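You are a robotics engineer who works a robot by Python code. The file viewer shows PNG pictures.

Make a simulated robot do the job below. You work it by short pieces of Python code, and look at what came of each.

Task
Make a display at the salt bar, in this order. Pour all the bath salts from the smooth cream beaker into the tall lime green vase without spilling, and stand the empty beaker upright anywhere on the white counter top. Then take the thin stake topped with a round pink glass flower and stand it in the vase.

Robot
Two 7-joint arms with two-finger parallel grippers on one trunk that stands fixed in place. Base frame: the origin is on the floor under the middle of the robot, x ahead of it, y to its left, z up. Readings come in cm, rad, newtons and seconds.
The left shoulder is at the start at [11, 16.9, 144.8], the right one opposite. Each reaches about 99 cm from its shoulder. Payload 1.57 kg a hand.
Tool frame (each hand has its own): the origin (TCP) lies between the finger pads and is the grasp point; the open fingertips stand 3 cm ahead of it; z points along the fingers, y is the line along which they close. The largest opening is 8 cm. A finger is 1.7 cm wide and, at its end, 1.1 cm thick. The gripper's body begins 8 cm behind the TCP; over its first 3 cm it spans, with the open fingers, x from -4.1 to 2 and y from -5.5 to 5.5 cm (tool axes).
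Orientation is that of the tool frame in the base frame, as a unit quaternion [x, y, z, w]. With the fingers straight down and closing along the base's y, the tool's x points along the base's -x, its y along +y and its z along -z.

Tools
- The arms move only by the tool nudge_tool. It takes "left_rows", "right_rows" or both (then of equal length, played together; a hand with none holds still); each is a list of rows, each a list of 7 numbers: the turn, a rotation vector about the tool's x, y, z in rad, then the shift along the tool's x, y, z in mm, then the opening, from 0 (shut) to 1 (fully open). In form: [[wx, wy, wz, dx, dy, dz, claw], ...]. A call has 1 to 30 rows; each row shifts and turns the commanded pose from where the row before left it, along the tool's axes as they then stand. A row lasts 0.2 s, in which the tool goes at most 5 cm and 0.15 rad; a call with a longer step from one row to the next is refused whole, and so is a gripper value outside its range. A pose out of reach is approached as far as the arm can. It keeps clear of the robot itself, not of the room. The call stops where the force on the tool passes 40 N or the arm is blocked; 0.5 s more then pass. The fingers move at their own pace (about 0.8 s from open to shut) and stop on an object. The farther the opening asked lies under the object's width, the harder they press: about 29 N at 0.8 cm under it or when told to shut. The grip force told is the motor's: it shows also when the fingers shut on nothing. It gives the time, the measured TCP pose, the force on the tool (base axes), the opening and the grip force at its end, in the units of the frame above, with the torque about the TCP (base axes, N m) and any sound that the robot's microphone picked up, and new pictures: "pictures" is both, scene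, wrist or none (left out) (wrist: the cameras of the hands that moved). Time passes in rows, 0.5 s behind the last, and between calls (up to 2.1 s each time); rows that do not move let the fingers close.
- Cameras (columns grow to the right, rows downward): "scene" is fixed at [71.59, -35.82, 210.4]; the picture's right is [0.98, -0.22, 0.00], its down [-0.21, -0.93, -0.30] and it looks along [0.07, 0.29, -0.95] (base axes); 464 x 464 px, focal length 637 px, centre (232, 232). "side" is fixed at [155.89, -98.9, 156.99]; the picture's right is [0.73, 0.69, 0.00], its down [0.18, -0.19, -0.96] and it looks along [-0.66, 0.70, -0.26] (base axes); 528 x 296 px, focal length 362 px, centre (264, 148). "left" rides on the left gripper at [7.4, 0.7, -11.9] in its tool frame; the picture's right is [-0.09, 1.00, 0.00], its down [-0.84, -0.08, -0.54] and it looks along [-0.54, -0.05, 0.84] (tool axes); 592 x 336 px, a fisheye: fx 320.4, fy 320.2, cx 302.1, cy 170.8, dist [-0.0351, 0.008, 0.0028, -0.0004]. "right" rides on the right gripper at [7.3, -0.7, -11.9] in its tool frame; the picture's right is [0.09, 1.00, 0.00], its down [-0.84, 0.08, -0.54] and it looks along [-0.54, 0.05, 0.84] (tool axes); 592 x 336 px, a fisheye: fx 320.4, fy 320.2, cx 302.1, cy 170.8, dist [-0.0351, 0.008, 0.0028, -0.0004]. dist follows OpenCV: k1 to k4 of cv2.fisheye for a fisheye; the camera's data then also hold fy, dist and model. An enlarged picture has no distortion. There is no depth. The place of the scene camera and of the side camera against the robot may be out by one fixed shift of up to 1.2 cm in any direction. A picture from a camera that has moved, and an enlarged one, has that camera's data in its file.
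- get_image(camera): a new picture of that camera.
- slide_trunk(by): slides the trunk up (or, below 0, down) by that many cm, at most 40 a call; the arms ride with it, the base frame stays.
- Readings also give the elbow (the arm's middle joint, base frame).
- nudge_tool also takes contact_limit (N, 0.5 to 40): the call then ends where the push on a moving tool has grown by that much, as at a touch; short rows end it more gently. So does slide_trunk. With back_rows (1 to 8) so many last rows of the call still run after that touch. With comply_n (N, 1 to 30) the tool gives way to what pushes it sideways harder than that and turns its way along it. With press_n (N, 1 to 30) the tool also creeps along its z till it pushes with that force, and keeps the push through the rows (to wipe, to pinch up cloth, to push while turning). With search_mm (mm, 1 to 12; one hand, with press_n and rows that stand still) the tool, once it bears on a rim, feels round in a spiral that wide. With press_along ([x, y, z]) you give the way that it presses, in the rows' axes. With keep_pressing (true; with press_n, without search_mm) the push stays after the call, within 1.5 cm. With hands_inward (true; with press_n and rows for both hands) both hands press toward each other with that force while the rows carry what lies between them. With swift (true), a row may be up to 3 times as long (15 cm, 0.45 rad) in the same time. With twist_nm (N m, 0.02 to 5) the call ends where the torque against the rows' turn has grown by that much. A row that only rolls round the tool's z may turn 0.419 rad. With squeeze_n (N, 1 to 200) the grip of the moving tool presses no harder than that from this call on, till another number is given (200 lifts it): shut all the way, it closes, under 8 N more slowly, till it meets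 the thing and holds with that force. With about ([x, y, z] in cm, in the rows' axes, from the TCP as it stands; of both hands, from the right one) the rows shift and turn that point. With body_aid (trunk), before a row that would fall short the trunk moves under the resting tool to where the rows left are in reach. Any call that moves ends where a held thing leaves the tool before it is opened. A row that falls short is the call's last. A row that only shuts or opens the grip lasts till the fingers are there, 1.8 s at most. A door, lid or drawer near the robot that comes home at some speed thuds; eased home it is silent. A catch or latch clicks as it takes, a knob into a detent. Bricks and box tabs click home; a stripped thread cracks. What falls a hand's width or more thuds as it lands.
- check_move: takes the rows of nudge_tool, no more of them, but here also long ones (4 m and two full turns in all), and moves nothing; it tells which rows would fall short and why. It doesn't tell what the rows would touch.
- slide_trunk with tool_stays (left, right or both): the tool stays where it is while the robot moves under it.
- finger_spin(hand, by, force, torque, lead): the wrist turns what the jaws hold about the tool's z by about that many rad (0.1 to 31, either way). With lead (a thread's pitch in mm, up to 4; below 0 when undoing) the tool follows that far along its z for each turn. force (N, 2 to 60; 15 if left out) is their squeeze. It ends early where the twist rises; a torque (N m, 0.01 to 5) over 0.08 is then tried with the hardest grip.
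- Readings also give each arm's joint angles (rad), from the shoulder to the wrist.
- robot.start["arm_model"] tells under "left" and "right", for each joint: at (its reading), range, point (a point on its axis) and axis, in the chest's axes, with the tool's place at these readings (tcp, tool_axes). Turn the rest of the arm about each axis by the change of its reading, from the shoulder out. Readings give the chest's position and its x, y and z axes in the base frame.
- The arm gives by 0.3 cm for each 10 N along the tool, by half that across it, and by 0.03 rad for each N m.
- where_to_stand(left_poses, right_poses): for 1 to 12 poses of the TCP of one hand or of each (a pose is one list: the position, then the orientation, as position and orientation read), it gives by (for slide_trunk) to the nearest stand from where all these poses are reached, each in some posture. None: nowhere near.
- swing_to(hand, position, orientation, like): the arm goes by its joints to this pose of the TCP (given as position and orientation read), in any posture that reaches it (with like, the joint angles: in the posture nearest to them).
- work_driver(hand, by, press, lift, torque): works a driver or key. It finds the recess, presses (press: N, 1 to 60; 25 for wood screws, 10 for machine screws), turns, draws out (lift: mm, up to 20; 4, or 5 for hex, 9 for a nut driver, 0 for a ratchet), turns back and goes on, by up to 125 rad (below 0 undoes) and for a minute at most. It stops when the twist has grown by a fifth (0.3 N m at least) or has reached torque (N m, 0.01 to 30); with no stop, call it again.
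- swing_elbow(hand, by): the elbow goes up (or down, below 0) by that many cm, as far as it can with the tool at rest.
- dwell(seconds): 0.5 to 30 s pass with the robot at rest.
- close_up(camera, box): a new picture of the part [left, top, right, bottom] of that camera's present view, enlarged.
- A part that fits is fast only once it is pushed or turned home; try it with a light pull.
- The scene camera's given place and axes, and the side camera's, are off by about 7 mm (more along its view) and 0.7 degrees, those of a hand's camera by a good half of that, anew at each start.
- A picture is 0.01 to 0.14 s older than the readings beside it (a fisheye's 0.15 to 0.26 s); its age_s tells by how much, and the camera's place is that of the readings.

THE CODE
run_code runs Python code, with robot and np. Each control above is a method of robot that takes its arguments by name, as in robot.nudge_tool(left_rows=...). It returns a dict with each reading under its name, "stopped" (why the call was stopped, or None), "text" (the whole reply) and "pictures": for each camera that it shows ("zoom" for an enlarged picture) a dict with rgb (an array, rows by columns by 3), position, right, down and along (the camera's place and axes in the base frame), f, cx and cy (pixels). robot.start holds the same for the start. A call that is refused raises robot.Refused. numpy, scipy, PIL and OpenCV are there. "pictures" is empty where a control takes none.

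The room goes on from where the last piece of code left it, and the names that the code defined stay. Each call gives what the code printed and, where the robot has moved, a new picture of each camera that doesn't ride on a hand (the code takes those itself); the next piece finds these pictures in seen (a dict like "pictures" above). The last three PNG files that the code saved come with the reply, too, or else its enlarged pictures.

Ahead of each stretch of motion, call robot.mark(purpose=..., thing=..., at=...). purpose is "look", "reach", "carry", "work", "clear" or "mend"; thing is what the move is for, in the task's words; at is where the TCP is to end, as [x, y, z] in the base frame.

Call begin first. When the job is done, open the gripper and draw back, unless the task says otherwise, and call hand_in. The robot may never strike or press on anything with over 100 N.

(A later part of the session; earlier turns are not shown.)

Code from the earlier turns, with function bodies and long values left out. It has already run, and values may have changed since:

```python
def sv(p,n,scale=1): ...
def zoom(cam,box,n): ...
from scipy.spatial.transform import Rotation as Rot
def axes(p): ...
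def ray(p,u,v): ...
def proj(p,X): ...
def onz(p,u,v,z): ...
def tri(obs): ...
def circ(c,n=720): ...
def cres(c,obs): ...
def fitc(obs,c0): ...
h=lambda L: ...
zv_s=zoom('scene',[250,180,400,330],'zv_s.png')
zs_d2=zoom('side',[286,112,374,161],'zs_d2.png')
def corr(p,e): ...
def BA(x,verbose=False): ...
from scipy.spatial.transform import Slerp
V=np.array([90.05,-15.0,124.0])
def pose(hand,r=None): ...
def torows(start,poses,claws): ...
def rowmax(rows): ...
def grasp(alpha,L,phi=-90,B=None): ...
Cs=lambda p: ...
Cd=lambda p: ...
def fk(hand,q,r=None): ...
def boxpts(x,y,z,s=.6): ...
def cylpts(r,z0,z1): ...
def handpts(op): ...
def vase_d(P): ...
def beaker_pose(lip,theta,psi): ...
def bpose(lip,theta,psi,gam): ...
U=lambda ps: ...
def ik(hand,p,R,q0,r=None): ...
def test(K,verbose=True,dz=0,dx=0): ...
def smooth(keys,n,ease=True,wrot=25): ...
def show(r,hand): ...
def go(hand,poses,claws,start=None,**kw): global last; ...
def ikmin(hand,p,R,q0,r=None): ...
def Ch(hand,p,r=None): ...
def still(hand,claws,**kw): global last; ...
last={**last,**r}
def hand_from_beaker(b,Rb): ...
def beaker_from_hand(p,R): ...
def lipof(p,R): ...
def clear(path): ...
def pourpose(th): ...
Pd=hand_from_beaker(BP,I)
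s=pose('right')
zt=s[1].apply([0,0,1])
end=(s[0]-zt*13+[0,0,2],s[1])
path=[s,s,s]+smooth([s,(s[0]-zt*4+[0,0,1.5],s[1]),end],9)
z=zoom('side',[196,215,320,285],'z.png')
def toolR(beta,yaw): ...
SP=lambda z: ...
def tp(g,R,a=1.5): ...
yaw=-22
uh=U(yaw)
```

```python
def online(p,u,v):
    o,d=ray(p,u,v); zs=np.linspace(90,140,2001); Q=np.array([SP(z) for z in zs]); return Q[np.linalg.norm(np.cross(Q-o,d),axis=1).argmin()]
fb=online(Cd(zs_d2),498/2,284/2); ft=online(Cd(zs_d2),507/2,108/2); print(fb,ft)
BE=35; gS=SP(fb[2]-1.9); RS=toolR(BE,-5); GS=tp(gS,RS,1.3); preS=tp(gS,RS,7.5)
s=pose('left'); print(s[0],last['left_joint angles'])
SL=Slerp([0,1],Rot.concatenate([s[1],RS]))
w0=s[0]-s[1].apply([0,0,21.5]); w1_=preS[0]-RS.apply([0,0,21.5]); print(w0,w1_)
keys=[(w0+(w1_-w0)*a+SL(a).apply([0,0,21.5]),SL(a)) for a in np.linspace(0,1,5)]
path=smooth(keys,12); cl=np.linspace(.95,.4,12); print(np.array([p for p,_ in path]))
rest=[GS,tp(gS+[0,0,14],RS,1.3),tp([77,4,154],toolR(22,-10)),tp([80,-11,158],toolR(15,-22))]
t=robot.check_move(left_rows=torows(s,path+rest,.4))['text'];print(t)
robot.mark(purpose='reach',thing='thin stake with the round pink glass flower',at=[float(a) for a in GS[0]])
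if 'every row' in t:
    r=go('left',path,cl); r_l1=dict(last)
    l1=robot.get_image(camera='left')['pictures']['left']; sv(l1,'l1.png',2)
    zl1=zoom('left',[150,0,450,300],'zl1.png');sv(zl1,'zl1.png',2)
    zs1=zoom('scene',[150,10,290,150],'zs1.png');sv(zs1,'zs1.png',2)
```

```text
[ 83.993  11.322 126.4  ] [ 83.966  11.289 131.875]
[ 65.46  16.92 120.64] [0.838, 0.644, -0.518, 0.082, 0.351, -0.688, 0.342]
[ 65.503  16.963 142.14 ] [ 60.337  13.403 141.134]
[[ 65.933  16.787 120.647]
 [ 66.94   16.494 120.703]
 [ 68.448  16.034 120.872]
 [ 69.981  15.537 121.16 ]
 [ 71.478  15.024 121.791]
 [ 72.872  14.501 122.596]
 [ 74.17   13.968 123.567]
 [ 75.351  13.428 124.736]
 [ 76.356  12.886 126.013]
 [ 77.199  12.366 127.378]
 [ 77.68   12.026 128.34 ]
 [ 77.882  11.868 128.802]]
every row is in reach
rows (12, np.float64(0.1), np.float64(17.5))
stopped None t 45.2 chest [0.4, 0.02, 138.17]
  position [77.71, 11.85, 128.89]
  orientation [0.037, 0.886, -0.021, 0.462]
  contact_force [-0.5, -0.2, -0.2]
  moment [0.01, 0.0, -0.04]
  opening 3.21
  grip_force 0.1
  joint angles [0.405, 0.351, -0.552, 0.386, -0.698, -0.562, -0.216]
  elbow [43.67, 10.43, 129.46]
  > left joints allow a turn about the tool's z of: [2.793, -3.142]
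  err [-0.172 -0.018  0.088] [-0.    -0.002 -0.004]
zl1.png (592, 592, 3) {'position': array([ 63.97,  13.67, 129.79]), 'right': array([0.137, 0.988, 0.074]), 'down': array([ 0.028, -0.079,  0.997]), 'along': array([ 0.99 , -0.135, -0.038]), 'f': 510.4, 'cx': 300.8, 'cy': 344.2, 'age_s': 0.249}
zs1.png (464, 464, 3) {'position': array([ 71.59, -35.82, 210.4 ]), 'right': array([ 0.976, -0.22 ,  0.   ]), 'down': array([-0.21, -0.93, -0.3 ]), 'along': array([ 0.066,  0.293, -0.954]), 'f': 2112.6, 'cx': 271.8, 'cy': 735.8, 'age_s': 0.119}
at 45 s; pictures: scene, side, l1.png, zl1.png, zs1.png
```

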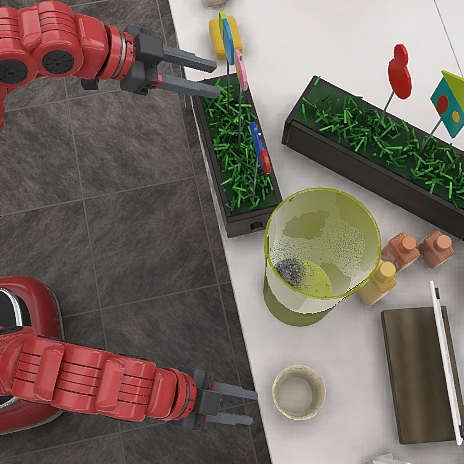

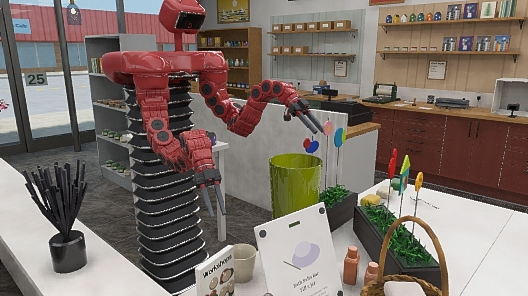

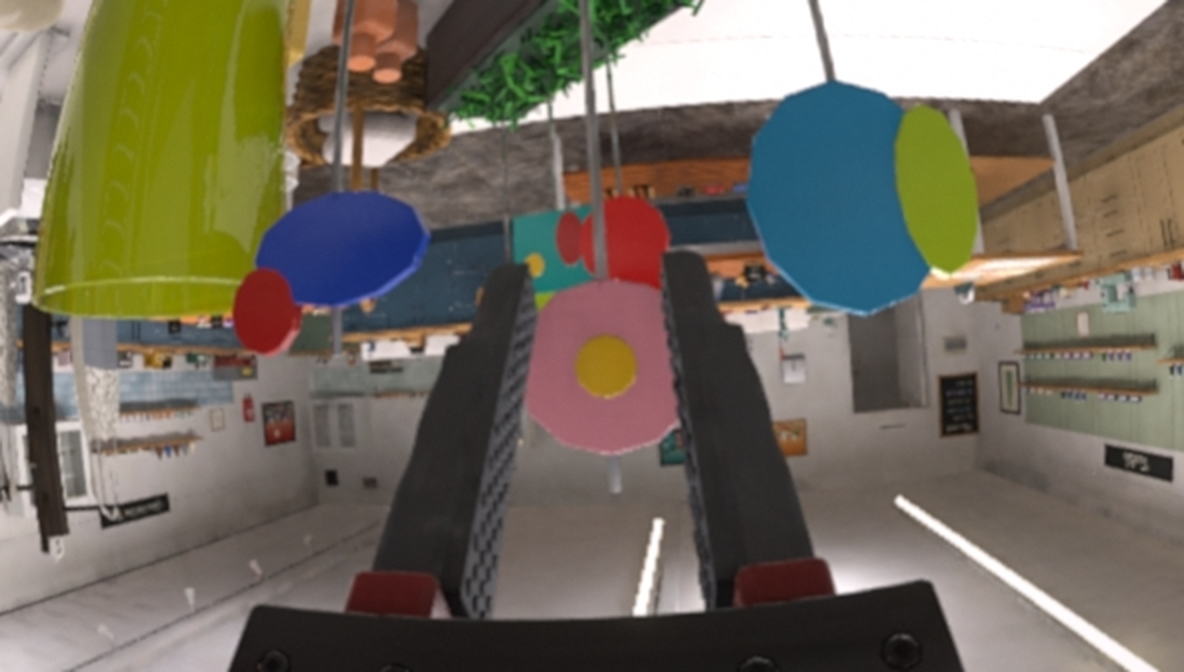

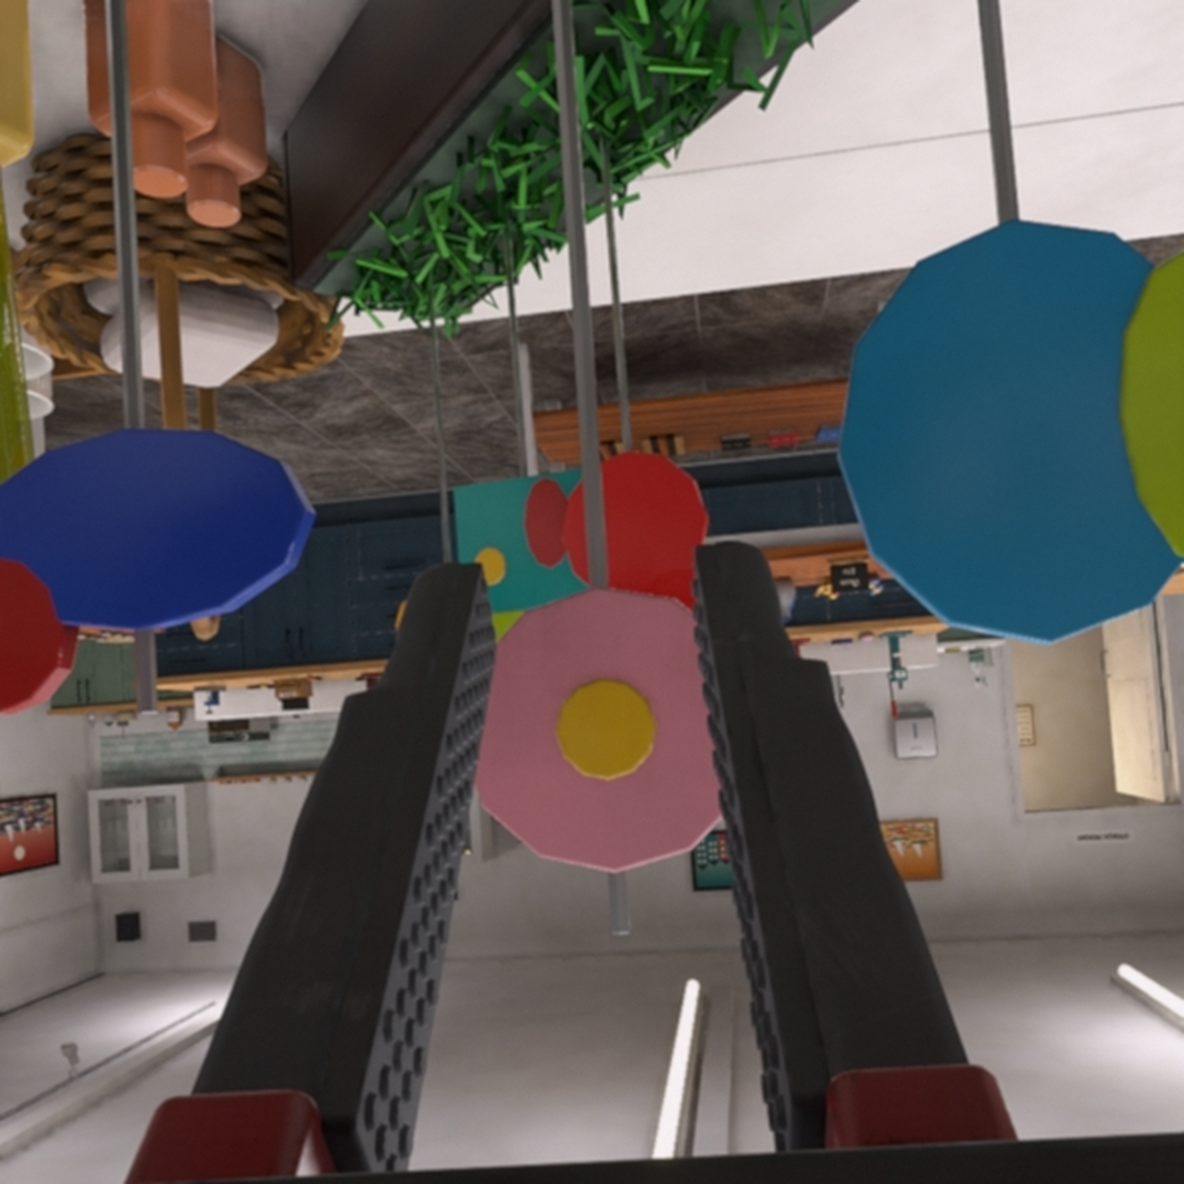

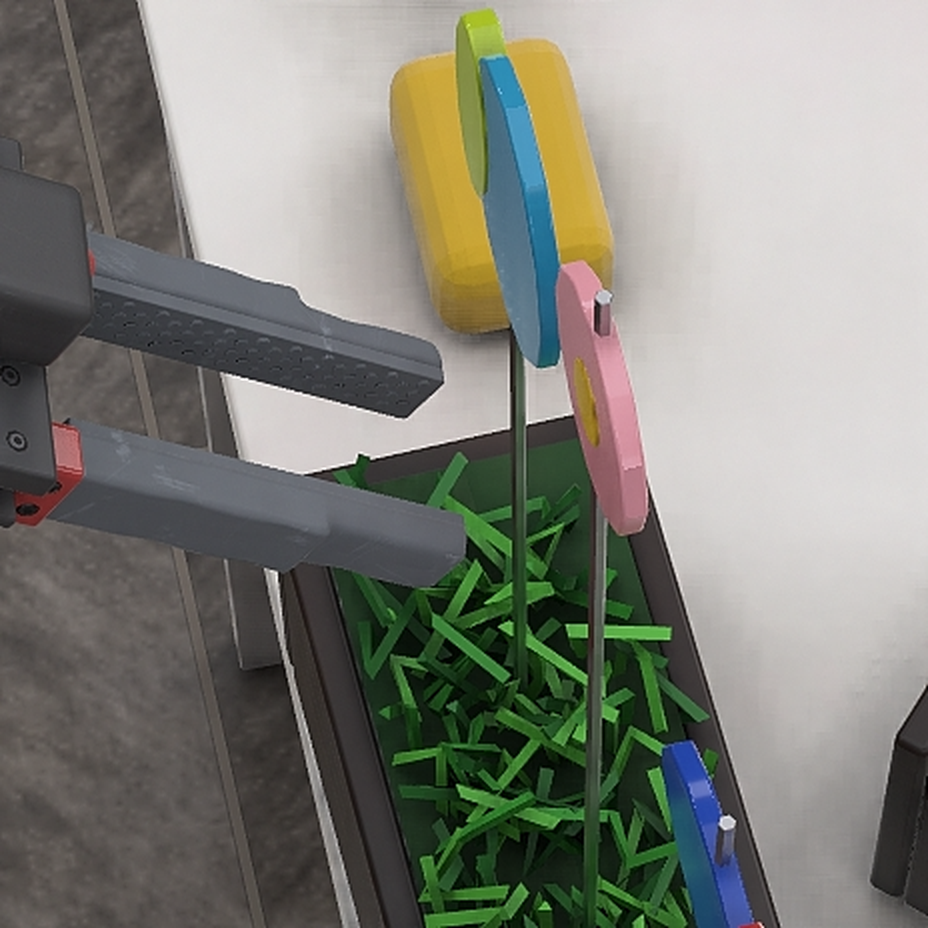

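```python
def onx(p,u,v,xx):
    o,d=ray(p,u,v); return o+d*(xx-o[0])/d[0]
pc=Ch('left',zl1,r_l1)
for n,uv,xx in(('flower bottom',(598,588),83.7),('rod',(597,570),84),('rod low',(561,5),84.05),('top',(620,933),83.95),('flower top',(616,872),83.7)): print(n,onx(pc,uv[0]/2,uv[1]/2,xx),onx(zl1,uv[0]/2,uv[1]/2,xx))
p,R=pose('left')
tips=p+R.apply([[.85,-1.6,3],[.85,1.6,3],[-.85,1.6,3]])
print(proj(pc,tips)*2,proj(zl1,tips)*2); print(proj(Cs(zs1),tips)*2)
print(tri([(pc,310,466.5),(Cs(zs1),603/2,297/2)]))
```

```text
flower bottom [ 83.7    11.382 126.584] [ 83.7    11.058 127.056]
rod [ 84.     11.349 126.182] [ 84.     11.025 126.654]
rod low [ 84.05   11.441 114.569] [ 84.05   11.146 115.059]
top [ 83.95   11.293 133.355] [ 83.95   10.951 133.821]
flower top [ 83.7    11.334 132.129] [ 83.7    10.996 132.595]
[[478.968 555.492]
 [682.207 538.457]
 [687.174 632.957]] [[496.388 524.152]
 [700.307 506.194]
 [704.604 602.666]]
[[418.452 551.25 ]
 [400.95  426.487]
 [442.538 387.732]]
(array([ 83.915,  11.276, 133.335]), [0.02, 0.02])
at 45 s; pictures: none, as the robot has not moved
```

```python
gS=np.array([83.98,11.35,124.6]); GS=tp(gS,RS,1.3)
robot.mark(purpose='reach',thing='thin stake with the round pink glass flower',at=[float(a) for a in GS[0]])
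r=go('left',smooth([pose('left'),GS],7),np.linspace(.38,.22,7),contact_limit=5)
if r['stopped'] is None and np.linalg.norm(pose('left')[0]-GS[0])<.4:
    r=still('left',[0,0,0])
GSh=pose('left')
zl2=zoom('left',[150,0,450,300],'zl2.png');sv(zl2,'zl2.png',1.5)
z=zoom('side',[270,100,400,215],'z.png');sv(z,'z.png',2)
z=zoom('scene',[150,10,290,150],'z2.png');sv(z,'z2.png',2)
```

```text
rows (7, np.float64(0.001), np.float64(11.0))
stopped None t 48.2 chest [0.44, -0.04, 138.26]
  position [82.99, 11.64, 125.33]
  orientation [0.043, 0.886, -0.017, 0.461]
  contact_force [-1.4, 0.2, 0.2]
  moment [0.0, -0.02, 0.02]
  opening 1.89
  grip_force 0.1
  joint angles [0.478, 0.382, -0.483, 0.293, -0.489, -0.485, -0.049]
  elbow [46.21, 13.92, 128.38]
  > left joints allow a turn about the tool's z of: [3.142, -2.967]
  err [ 0.071  0.197 -0.016] [-0.002  0.001  0.011]
stopped None t 49.4 chest [0.41, -0.05, 138.26]
  position [82.98, 11.63, 125.37]
  orientation [0.041, 0.885, -0.018, 0.463]
  contact_force [0.5, -0.3, 1.4]
  moment [-0.1, -0.04, -0.01]
  opening 0.27
  grip_force 29.1
  joint angles [0.478, 0.382, -0.483, 0.293, -0.485, -0.485, -0.049]
  elbow [46.39, 14.31, 128.37]
  > left joints allow a turn about the tool's z of: [3.142, -2.967]
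zl2.png (592, 592, 3) {'position': array([ 69.24,  13.37, 126.15]), 'right': array([0.143, 0.986, 0.081]), 'down': array([ 0.026, -0.086,  0.996]), 'along': array([ 0.989, -0.141, -0.038]), 'f': 510.4, 'cx': 300.8, 'cy': 344.2, 'age_s': 0.239}
z.png (296, 528, 3) {'position': array([155.89, -98.9 , 156.99]), 'right': array([0.728, 0.686, 0.   ]), 'down': array([ 0.18 , -0.191, -0.965]), 'along': array([-0.662,  0.702, -0.262]), 'f': 932.9, 'cx': 81.3, 'cy': 123.5, 'age_s': 0.116}
z2.png (464, 464, 3) {'position': array([ 71.59, -35.82, 210.4 ]), 'right': array([ 0.976, -0.22 ,  0.   ]), 'down': array([-0.21, -0.93, -0.3 ]), 'along': array([ 0.066,  0.293, -0.954]), 'f': 2112.6, 'cx': 271.8, 'cy': 735.8, 'age_s': 0.108}
at 49 s; pictures: scene, side, zl2.png, z.png, z2.png
```

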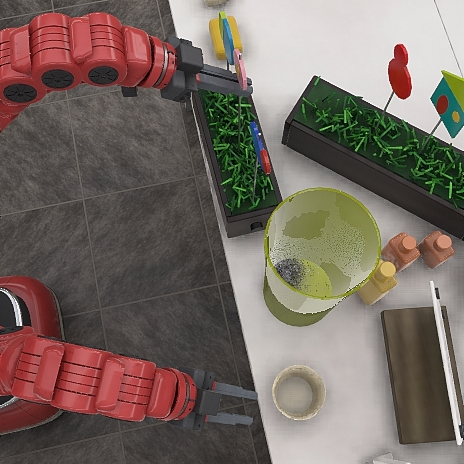

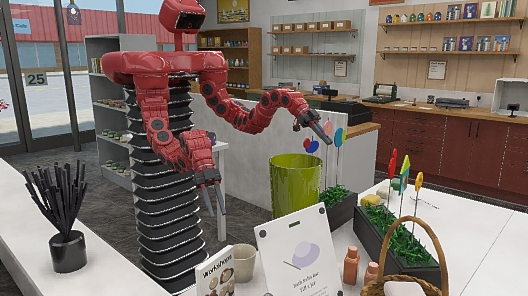

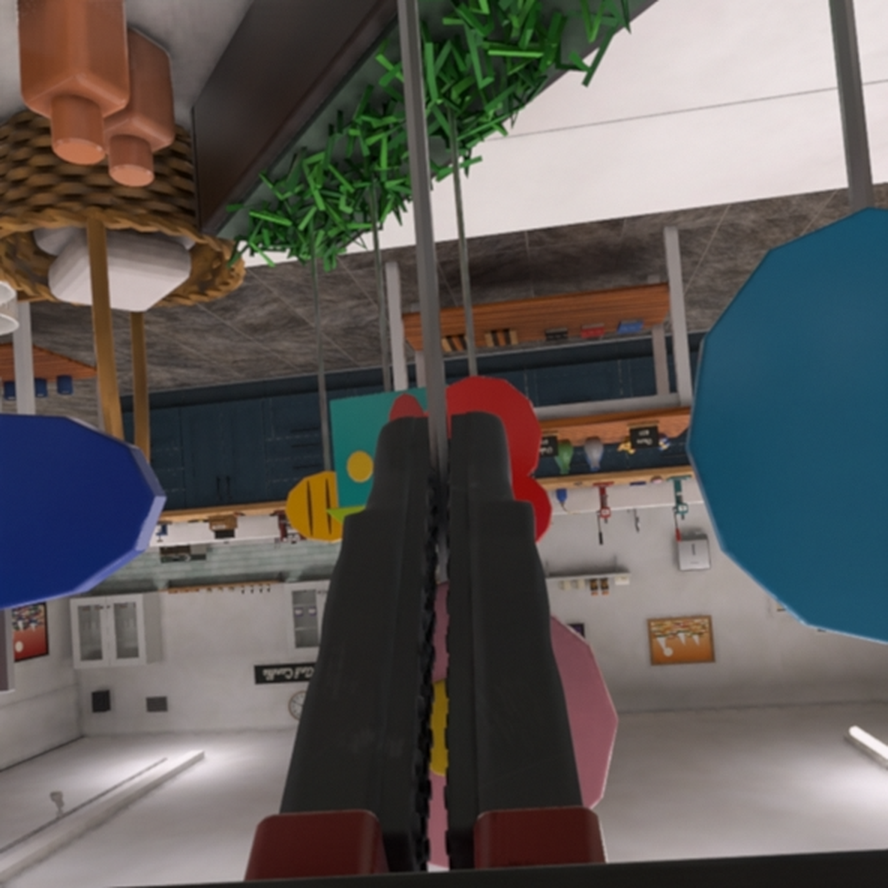

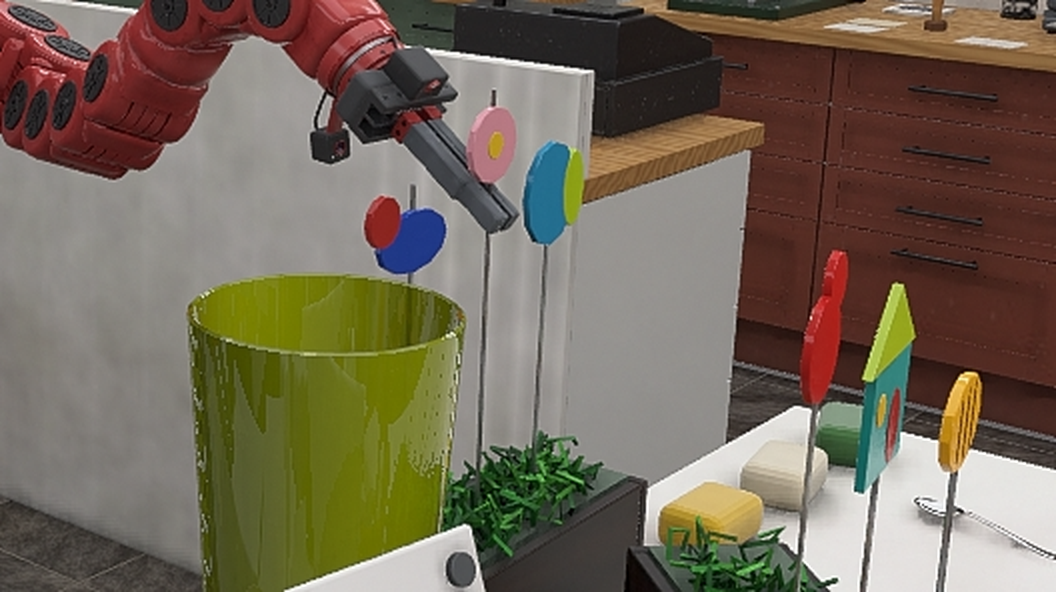

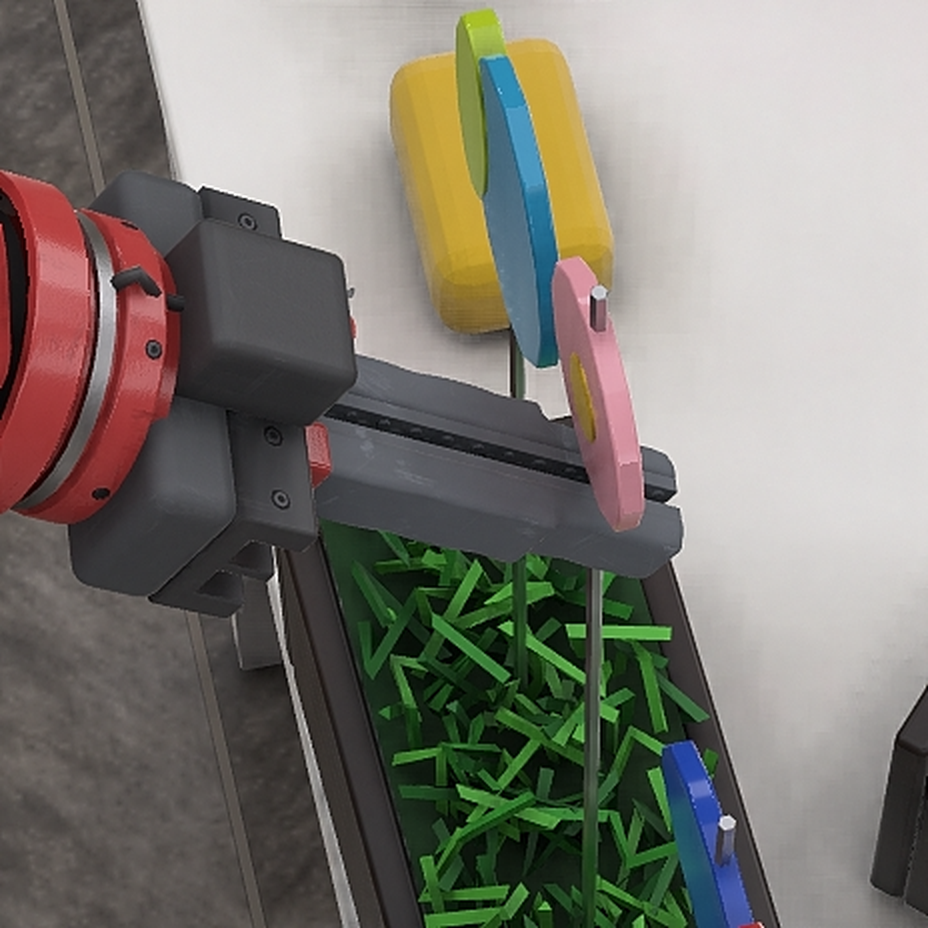

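```python
s=pose('left'); path=smooth([s,(s[0]+[-.05,-.08,15],s[1])],20)
robot.mark(purpose='carry',thing='thin stake with the round pink glass flower',at=[float(a) for a in path[-1][0]])
r=go('left',path,0,contact_limit=14); r_l3=dict(last)
zd3=zoom('side',[260,75,400,215],'z.png');sv(zd3,'z.png',2)
zd4=zoom('side',[286,160,374,209],'z3.png');sv(zd4,'z3.png',2)
zs3=zoom('scene',[160,0,330,170],'z2.png');sv(zs3,'z2.png',2)
```

```text
rows (20, np.float64(0.0), np.float64(9.3))
stopped None t 56.2 chest [0.44, -0.04, 138.26]
  position [82.81, 11.46, 140.3]
  orientation [0.042, 0.887, -0.018, 0.46]
  contact_force [-0.6, 0.7, -1.2]
  moment [0.02, 0.0, 0.03]
  opening 0.28
  grip_force 28.7
  joint angles [0.443, 0.559, -0.358, 0.232, -0.11, -0.545, 0.148]
  elbow [48.6, 17.52, 141.41]
  > left joints allow a turn about the tool's z of: [3.316, -2.967]
  err [-0.12 -0.09 -0.07] [0.001 0.007 0.001]
z.png (296, 528, 3) {'position': array([155.89, -98.9 , 156.99]), 'right': array([0.728, 0.686, 0.   ]), 'down': array([ 0.18 , -0.191, -0.965]), 'along': array([-0.662,  0.702, -0.262]), 'f': 766.3, 'cx': 124.5, 'cy': 154.3, 'age_s': 0.121}
z3.png (296, 528, 3) {'position': array([155.89, -98.9 , 156.99]), 'right': array([0.728, 0.686, 0.   ]), 'down': array([ 0.18 , -0.191, -0.965]), 'along': array([-0.662,  0.702, -0.262]), 'f': 2174.7, 'cx': -132.0, 'cy': -71.0, 'age_s': 0.121}
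z2.png (464, 464, 3) {'position': array([ 71.59, -35.82, 210.4 ]), 'right': array([ 0.976, -0.22 ,  0.   ]), 'down': array([-0.21, -0.93, -0.3 ]), 'along': array([ 0.066,  0.293, -0.954]), 'f': 1739.8, 'cx': 196.5, 'cy': 633.2, 'age_s': 0.114}
at 56 s; pictures: scene, side, z.png, z3.png, z2.png
```

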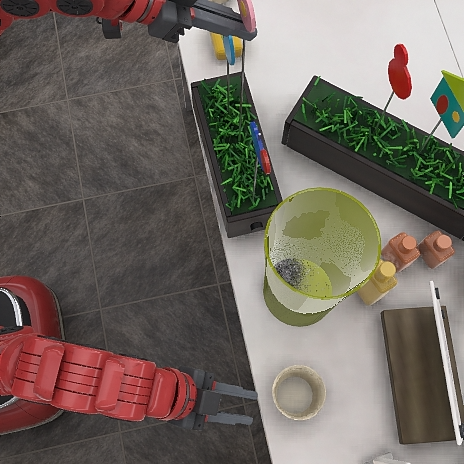

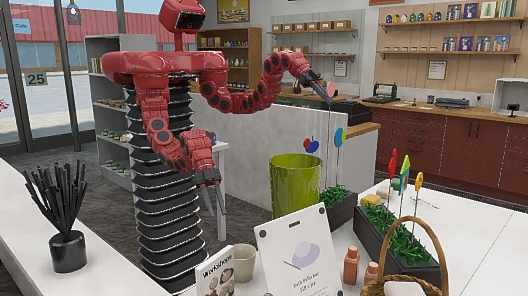

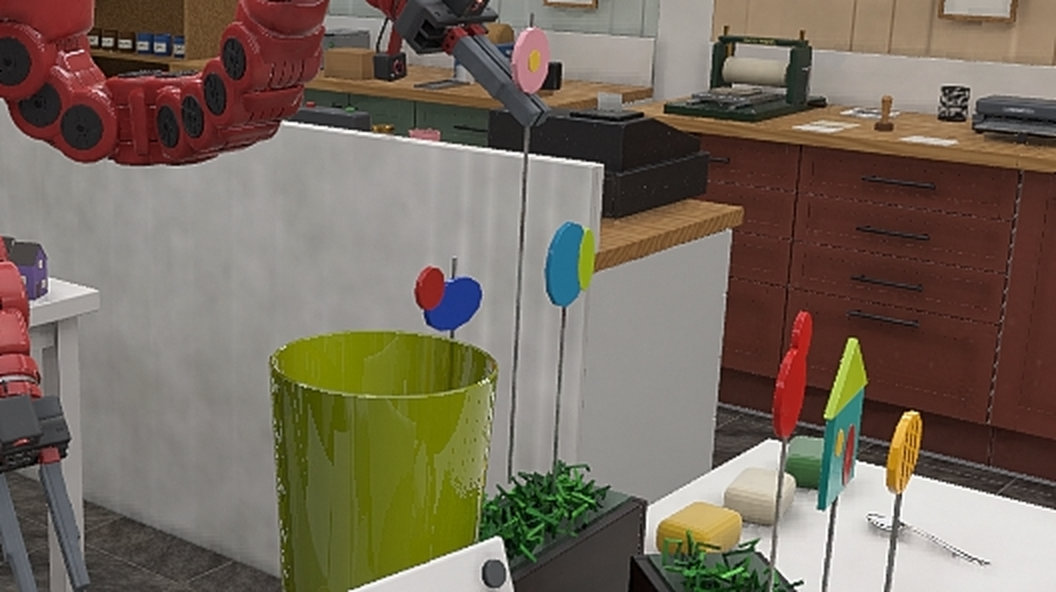

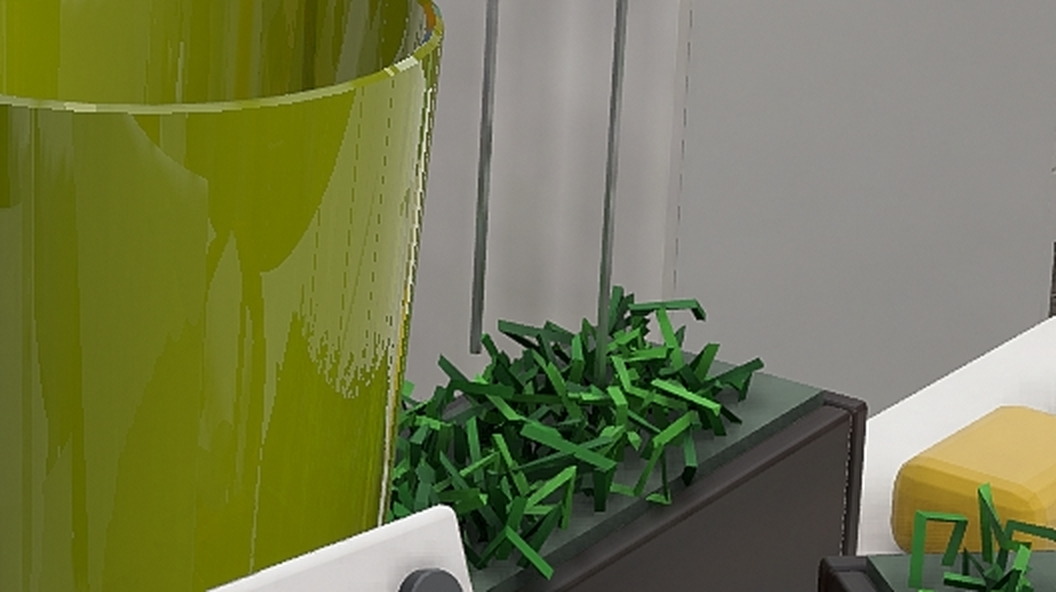

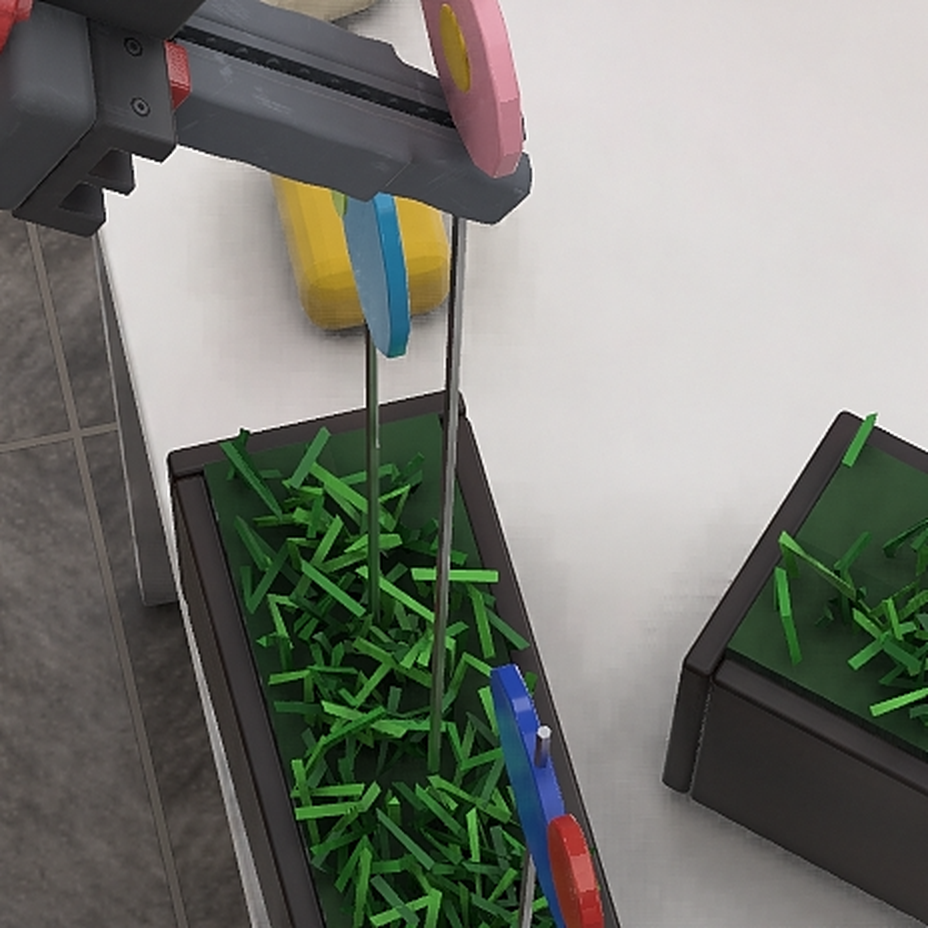

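```python
F,e=tri([(Cd(zd4),476/2,352/2),(Cs(zs3),434/2,768/2)]); print(F,e)
p,R=pose('left'); foot_t=R.inv().apply(F-p); grip_t=np.array([0,0,1.15]); print(foot_t,np.linalg.norm(foot_t-grip_t),p+R.apply(grip_t))
print(onx(Cd(zd3),532/2,13/2,83.75))
zv2=zoom('scene',[250,180,400,330],'z2.png');sv(zv2,'z2.png',2)
pcv=Cs(zv_s)
for z in(90.6,91,91.5,92,93):
    Q=np.array([onz(pcv,u/2,v/2,z) for u,v in[(160,540),(230,497),(300,488),(380,505),(450,556),(495,630),(508,700)]]);print(z,np.hypot(*(Q[:,:2]-V[:2]).T))
```

```text
[ 84.174  11.508 105.343] [0.03, 0.03]
[27.786 -0.062 21.255] 34.29689209846396 [ 83.746  11.379 139.637]
[ 83.75   12.099 147.112]
z2.png (464, 464, 3) {'position': array([ 71.59, -35.82, 210.4 ]), 'right': array([ 0.976, -0.22 ,  0.   ]), 'down': array([-0.21, -0.93, -0.3 ]), 'along': array([ 0.066,  0.293, -0.954]), 'f': 1971.7, 'cx': -55.7, 'cy': 160.9, 'age_s': 0.114}
90.6 [6.439 6.545 6.518 6.535 6.455 6.399 6.398]
91 [6.383 6.455 6.409 6.417 6.343 6.31  6.337]
91.5 [6.315 6.345 6.274 6.269 6.204 6.2   6.262]
92 [6.248 6.235 6.139 6.122 6.065 6.09  6.189]
93 [6.122 6.02  5.87  5.826 5.788 5.876 6.049]
at 56 s; pictures: z2.png
```

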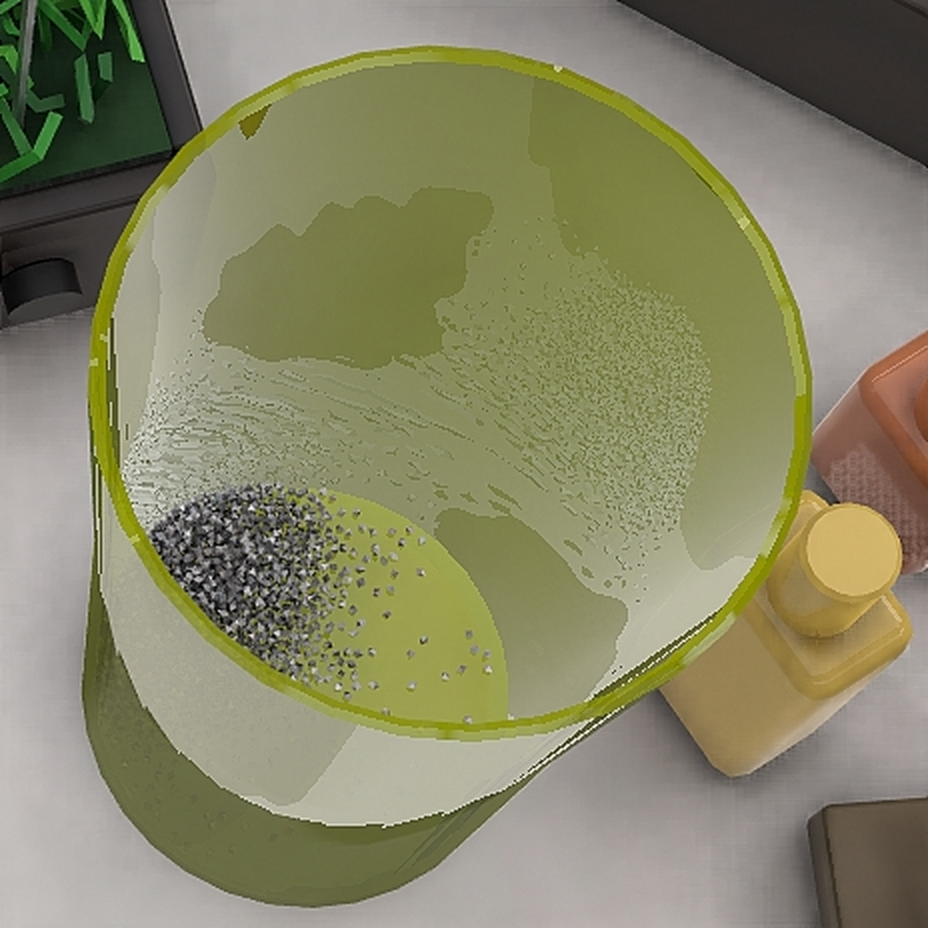

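```python
LG=np.linalg.norm(foot_t-grip_t); up_t=(grip_t-foot_t)/LG
def stakepose(foot,gxy,yaw):
    foot=np.array(foot,float); d=np.array(gxy)-foot[:2]; a=np.r_[d,np.sqrt(LG**2-d@d)]/LG
    R0_=toolR(35,yaw); a0=R0_.apply(up_t); ax=np.cross(a0,a); R=Rot.from_rotvec(ax/np.linalg.norm(ax)*np.arccos(a0@a))*R0_
    return foot-R.apply(foot_t),R
def boxd(P,lo,hi): return np.linalg.norm(np.maximum(0,np.maximum(np.array(lo)-P,P-np.array(hi))),axis=1).min()
rod_t=foot_t+np.linspace(0,42.8,120)[:,None]*up_t
def sclear(path,op=.4):
    for p,R in path:
        rod=p+R.apply(rod_t);H=p+R.apply(handpts(op));A=np.r_[rod,H]
        print('tcp',p.round(1),'foot',rod[0].round(1),'rod-vase %.1f hand-vase %.1f blue %.1f cyan %.1f'%(vase_d(rod),vase_d(H),boxd(A,[84,-3,100],[85,4.5,128.3]),boxd(A,[83.3,16,100],[84.3,24,127.5])))
FT=np.array([91.3,-13.7,90.9]);GX=[86.6,-18.4]
s=pose('left')
keys=[s,stakepose([87.5,9.5,115],[81.8,10],-7),stakepose([90.5,3,124.5],[80,5],-12),stakepose([91,-6,127.6],[80,-3],-18),stakepose([91.2,-13,126.3],[80.8,-10],-22),stakepose([92,-14.6,118],[82.7,-14],-24),stakepose([91.9,-14.1,105],[85.2,-17],-25),stakepose(FT+[0,0,2.0],GX,-25)]
path=smooth(keys,30); sclear(path); print(rowmax(torows(s,path,0)))
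fin=stakepose(FT,GX,-25); sclear([fin]);sclear([fin],1.6);sclear([fin],2.4)
print(robot.check_move(left_rows=torows(s,path,0))['text'])
for off in([0,0,0],[1,0,0],[0,0,2],[2,0,2]):
    print(off,robot.check_move(left_rows=torows(s,[(p+off,R) for p,R in keys[1:]+[fin]],0))['text'][:250])
```

```text
tcp [ 82.7  11.5 140.8] foot [ 84.4  11.5 105.9] rod-vase 18.8 hand-vase 22.4 blue 6.9 cyan 4.5
tcp [ 82.5  11.4 141.7] foot [ 84.7  11.4 106.8] rod-vase 18.7 hand-vase 23.0 blue 6.9 cyan 4.6
tcp [ 82.2  11.3 143. ] foot [ 85.1  11.2 108.1] rod-vase 18.5 hand-vase 23.9 blue 6.7 cyan 4.8
tcp [ 81.9  11.1 144.5] foot [ 85.7  10.9 109.8] rod-vase 18.2 hand-vase 24.9 blue 6.4 cyan 5.0
tcp [ 81.4  10.8 146.4] foot [ 86.4  10.4 111.8] rod-vase 17.7 hand-vase 26.2 blue 6.0 cyan 5.5
tcp [ 80.9  10.3 148.6] foot [ 87.2   9.8 114.1] rod-vase 16.9 hand-vase 27.7 blue 5.4 cyan 6.1
tcp [ 80.4   9.6 151. ] foot [ 88.    8.7 116.9] rod-vase 15.7 hand-vase 29.5 blue 4.5 cyan 7.2
tcp [ 79.7   8.4 153.6] foot [ 88.7   7.1 119.8] rod-vase 13.9 hand-vase 31.3 blue 3.3 cyan 9.0
tcp [ 79.1   6.8 155.9] foot [ 89.5   5.  122.5] rod-vase 11.7 hand-vase 32.9 blue 2.9 cyan 11.3
tcp [ 78.9   5.  157.6] foot [ 90.5   2.8 124.6] rod-vase 9.4 hand-vase 33.9 blue 4.1 cyan 13.9
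tcp [ 78.9   2.7 158.9] foot [ 90.7   0.  126.1] rod-vase 7.0 hand-vase 34.5 blue 4.7 cyan 16.7
tcp [ 78.9  -0.2 159.9] foot [ 90.9  -3.2 127.2] rod-vase 4.7 hand-vase 34.9 blue 5.2 cyan 19.9
tcp [ 79.   -3.  160.3] foot [ 91.   -6.4 127.6] rod-vase 3.5 hand-vase 34.8 blue 6.3 cyan 23.0
tcp [ 79.2  -6.1 160. ] foot [ 91.   -9.5 127.2] rod-vase 4.0 hand-vase 34.3 blue 8.2 cyan 25.9
tcp [ 79.6  -8.9 159.4] foot [ 91.1 -12.3 126.6] rod-vase 5.7 hand-vase 33.3 blue 10.4 cyan 28.6
tcp [ 80.1 -10.7 158.3] foot [ 91.3 -13.6 125.2] rod-vase 6.3 hand-vase 32.0 blue 11.4 cyan 29.8
tcp [ 80.8 -12.1 155.7] foot [ 91.6 -14.2 122.5] rod-vase 6.3 hand-vase 29.5 blue 11.8 cyan 30.3
tcp [ 81.4 -13.2 152.7] foot [ 91.9 -14.5 119.3] rod-vase 5.9 hand-vase 26.6 blue 12.0 cyan 30.7
tcp [ 82.  -14.1 150. ] foot [ 92.  -14.7 116.4] rod-vase 5.7 hand-vase 23.9 blue 12.1 cyan 30.4
tcp [ 82.6 -14.9 147.3] foot [ 92.  -14.7 113.6] rod-vase 5.5 hand-vase 21.2 blue 12.4 cyan 29.5
tcp [ 83.2 -15.6 144.6] foot [ 92.  -14.6 110.7] rod-vase 5.4 hand-vase 18.4 blue 12.6 cyan 28.6
tcp [ 83.8 -16.2 141.8] foot [ 92.  -14.4 107.8] rod-vase 5.2 hand-vase 15.6 blue 12.9 cyan 27.8
tcp [ 84.2 -16.7 139. ] foot [ 91.9 -14.1 104.9] rod-vase 5.1 hand-vase 12.8 blue 12.9 cyan 27.2
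tcp [ 84.7 -17.1 136.2] foot [ 91.8 -14.1 102.1] rod-vase 5.0 hand-vase 10.1 blue 12.8 cyan 26.8
tcp [ 85.  -17.4 133.7] foot [ 91.7 -14.1  99.6] rod-vase 4.9 hand-vase 7.7 blue 11.9 cyan 26.6
tcp [ 85.2 -17.7 131.7] foot [ 91.6 -14.   97.5] rod-vase 4.5 hand-vase 5.8 blue 10.8 cyan 26.6
tcp [ 85.4 -17.9 130. ] foot [ 91.5 -13.9  95.7] rod-vase 4.2 hand-vase 4.3 blue 10.0 cyan 26.7
tcp [ 85.5 -18.  128.6] foot [ 91.4 -13.8  94.4] rod-vase 3.9 hand-vase 3.3 blue 9.6 cyan 26.8
tcp [ 85.6 -18.1 127.7] foot [ 91.3 -13.7  93.5] rod-vase 3.7 hand-vase 2.7 blue 9.3 cyan 26.8
tcp [ 85.7 -18.1 127.1] foot [ 91.3 -13.7  92.9] rod-vase 3.6 hand-vase 2.2 blue 9.2 cyan 26.8
(30, np.float64(0.048), np.float64(33.0))
tcp [ 85.7 -18.1 125.1] foot [ 91.3 -13.7  90.9] rod-vase 3.3 hand-vase 0.7 blue 9.0 cyan 26.8
tcp [ 85.7 -18.1 125.1] foot [ 91.3 -13.7  90.9] rod-vase 3.3 hand-vase 0.3 blue 9.0 cyan 26.8
tcp [ 85.7 -18.1 125.1] foot [ 91.3 -13.7  90.9] rod-vase 3.3 hand-vase 0.0 blue 9.0 cyan 26.8
left hand would fall short: row 14, 15 (row 14: joint 2 at its end (1 is at the shoulder); short by 0.9 cm and 0.017 rad; another posture of the arm reaches the last pose; with body_aid the robot looks for a place from which the rows are in reach)
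[0, 0, 0] left hand would fall short: row 4 (row 4: joint 2 at its end (1 is at the shoulder); short by 3.4 cm and 0.035 rad; another posture of the arm reaches the last pose; with body_aid the robot looks for a place from which the rows are in reach)
[1, 0, 0] left hand would fall short: row 4, 5, 7 (row 4: joint 2 at its end (1 is at the shoulder); short by 6.7 cm and 0.07 rad; no clear posture reaches the last pose from here; it does with the tool turned by [0.0, -0.227, 0.122] rad about the base axes; w
[0, 0, 2] left hand would fall short: row 3, 4, 5 (row 3: joint 2 at its end (1 is at the shoulder); short by 3.0 cm and 0.035 rad; another posture of the arm reaches the last pose; with body_aid the robot looks for a place from which the rows are in reach)
[2, 0, 2] left hand would fall short: row 3, 4, 5, 6, 7, 8 (row 3: joint 2 at its end (1 is at the shoulder); short by 6.3 cm and 0.087 rad; no clear posture reaches the last pose from here; it does with the tool turned by [0.0, -0.227, 0.122] rad about the ba
at 56 s; pictures: scene, side
```

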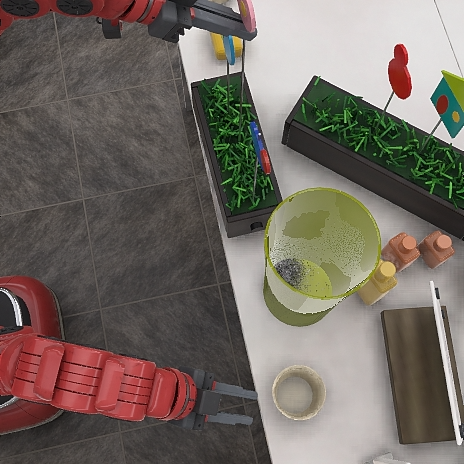

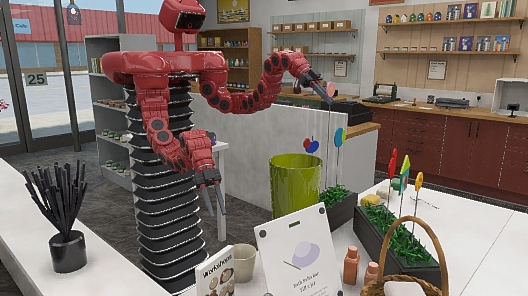

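```python
FT=np.array([91.1,-13.7,90.9]);GX=[87.2,-18.3]
fin=stakepose(FT,GX,-25); sclear([fin]);sclear([fin],1.6);sclear([fin],2.4)
keys=[s,stakepose([88,10,115],[81,10.3],-7),stakepose([91,3,124.5],[77.5,5],-12),stakepose([91.3,-6,127.4],[76.8,-2],-18),stakepose([91.5,-13,126.2],[77.3,-8],-22),stakepose([92.5,-14.6,118],[80.5,-12],-24),stakepose([92.3,-14.3,105],[84.5,-16],-25),stakepose(FT+[0,0,2.0],GX,-25)]
for dz in(0,5,8):
  for off in([0,0,0],[1,0,0],[0,0,2],[2,0,1]):
    print(dz,off,robot.check_move(left_rows=torows(s,[(p+off-[0,0,dz],R) for p,R in keys[1:]+[fin]],0))['text'][:140])
```

```text
tcp [ 86.3 -18.  125.3] foot [ 91.1 -13.7  90.9] rod-vase 3.7 hand-vase 1.3 blue 8.7 cyan 26.6
tcp [ 86.3 -18.  125.3] foot [ 91.1 -13.7  90.9] rod-vase 3.7 hand-vase 0.8 blue 8.7 cyan 26.6
tcp [ 86.3 -18.  125.3] foot [ 91.1 -13.7  90.9] rod-vase 3.7 hand-vase 0.5 blue 8.7 cyan 26.6
0 [0, 0, 0] left hand would fall short: row 7 (row 7: the arm can't take that pose from this posture; short by 1.0 cm and 0.017 rad; no clear posture re
0 [1, 0, 0] left hand would fall short: row 7, 8 (row 7: joint 2 at its end (1 is at the shoulder); short by 3.5 cm and 0.035 rad; no clear posture reac
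0 [0, 0, 2] left hand would fall short: row 7, 8 (row 7: joint 2 at its end (1 is at the shoulder); short by 1.5 cm and 0.017 rad; no clear posture reac
0 [2, 0, 1] left hand would fall short: row 7, 8 (row 7: joint 2 at its end (1 is at the shoulder); short by 7.8 cm and 0.105 rad; no clear posture reac
5 [0, 0, 0] every row is in reach
5 [1, 0, 0] left hand would fall short: row 7, 8 (row 7: the arm can't take that pose from this posture; short by 2.0 cm and 0.017 rad; no clear posture
5 [0, 0, 2] every row is in reach
5 [2, 0, 1] left hand would fall short: row 7, 8 (row 7: the arm can't take that pose from this posture; short by 5.0 cm and 0.07 rad; no clear posture 
8 [0, 0, 0] every row is in reach
8 [1, 0, 0] left hand would fall short: row 7, 8 (row 7: the arm can't take that pose from this posture; short by 2.0 cm and 0.017 rad; no clear posture
8 [0, 0, 2] every row is in reach
8 [2, 0, 1] left hand would fall short: row 7, 8 (row 7: the arm can't take that pose from this posture; short by 3.9 cm and 0.052 rad; no clear posture
at 56 s; pictures: scene, side
```

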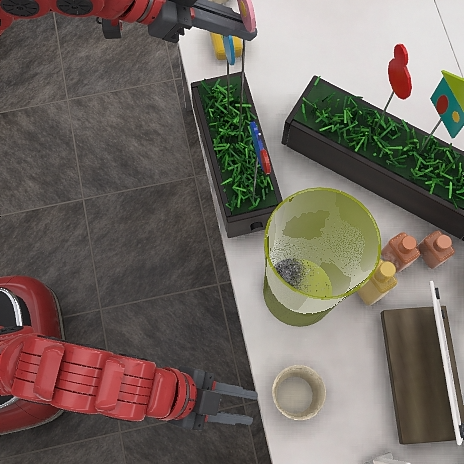

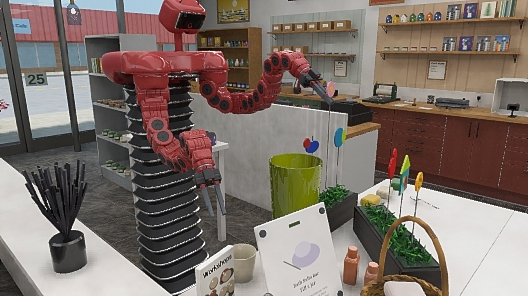

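```python
YW=-20
FT=np.r_[(V+2.0*U(YW))[:2],90.9];GX=(V-4.1*U(YW))[:2]
fin=stakepose(FT,GX,YW); sclear([fin]);sclear([fin],4);sclear([fin],8)
keys=[s,stakepose([88,10.3,115],[81,10.5],-7),stakepose([91,3,124.5],[77.5,5],-12),stakepose([91.3,-6,127.4],[76.8,-2],-17),stakepose([91.5,-13.5,126.2],[77.3,-8.3],-20),stakepose([92.5,-15.7,118],[80.5,-11.3],-20),stakepose([92.5,-15.8,105],[84,-12.8],-20),stakepose(FT+[0,0,2.5],GX,YW)]
path=smooth(keys,30); sclear(path[::2]); print(rowmax(torows(s,path,0)))
print(robot.check_move(left_rows=torows(s,path,0))['text'])
for off in([0,0,0],[1,0,0],[0,0,2],[2,0,1]):
    print(off,robot.check_move(left_rows=torows(s,[(p+off,R) for p,R in keys[1:]+[fin]],0))['text'][:140])
```

```text
tcp [ 85.2 -13.2 125.1] foot [ 91.9 -15.7  90.9] rod-vase 4.0 hand-vase 1.1 blue 5.3 cyan 22.2
tcp [ 85.2 -13.2 125.1] foot [ 91.9 -15.7  90.9] rod-vase 4.0 hand-vase 0.9 blue 5.3 cyan 22.2
tcp [ 85.2 -13.2 125.1] foot [ 91.9 -15.7  90.9] rod-vase 4.0 hand-vase 0.3 blue 3.7 cyan 21.7
tcp [ 82.7  11.5 140.8] foot [ 84.4  11.5 105.8] rod-vase 18.8 hand-vase 22.4 blue 6.9 cyan 4.5
tcp [ 82.1  11.4 142.8] foot [ 85.2  11.4 107.9] rod-vase 18.6 hand-vase 23.8 blue 6.8 cyan 4.7
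tcp [ 81.1  11.1 145.9] foot [ 86.6  11.  111.3] rod-vase 18.1 hand-vase 26.1 blue 6.5 cyan 5.0
tcp [ 79.6  10.4 149.9] foot [ 88.3   9.9 116. ] rod-vase 16.9 hand-vase 29.2 blue 5.6 cyan 6.1
tcp [ 77.5   8.  153.9] foot [ 89.6   6.5 121.1] rod-vase 13.3 hand-vase 31.9 blue 3.1 cyan 9.7
tcp [ 76.2   4.3 156.7] foot [ 91.    1.8 125.1] rod-vase 8.5 hand-vase 33.6 blue 4.2 cyan 14.8
tcp [ 75.7  -0.9 158.4] foot [ 91.2  -5.  127.3] rod-vase 3.6 hand-vase 34.0 blue 5.5 cyan 21.5
tcp [ 76.   -6.7 157.7] foot [ 91.4 -11.9 126.7] rod-vase 5.4 hand-vase 32.2 blue 9.7 cyan 27.8
tcp [ 77.5  -9.7 154.6] foot [ 91.7 -14.9 123. ] rod-vase 6.3 hand-vase 28.8 blue 11.5 cyan 30.0
tcp [ 79.8 -11.1 149.2] foot [ 92.5 -15.8 117. ] rod-vase 5.1 hand-vase 23.5 blue 11.5 cyan 28.8
tcp [ 81.5 -11.9 144. ] foot [ 92.7 -15.9 111.2] rod-vase 4.7 hand-vase 18.2 blue 11.1 cyan 26.6
tcp [ 82.9 -12.4 138.7] foot [ 92.5 -15.8 105.3] rod-vase 4.6 hand-vase 13.1 blue 10.7 cyan 25.0
tcp [ 84.1 -12.8 133.8] foot [ 92.4 -15.8 100. ] rod-vase 4.5 hand-vase 8.7 blue 9.3 cyan 23.6
tcp [ 84.8 -13.1 130.3] foot [ 92.2 -15.8  96.2] rod-vase 4.5 hand-vase 5.5 blue 7.0 cyan 22.9
tcp [ 85.1 -13.2 128.2] foot [ 92.  -15.7  93.9] rod-vase 4.5 hand-vase 3.8 blue 6.1 cyan 22.6
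(30, np.float64(0.056), np.float64(31.8))
every row is in reach
[0, 0, 0] every row is in reach
[1, 0, 0] every row is in reach
[0, 0, 2] every row is in reach
[2, 0, 1] every row is in reach
at 56 s; pictures: scene, side
```

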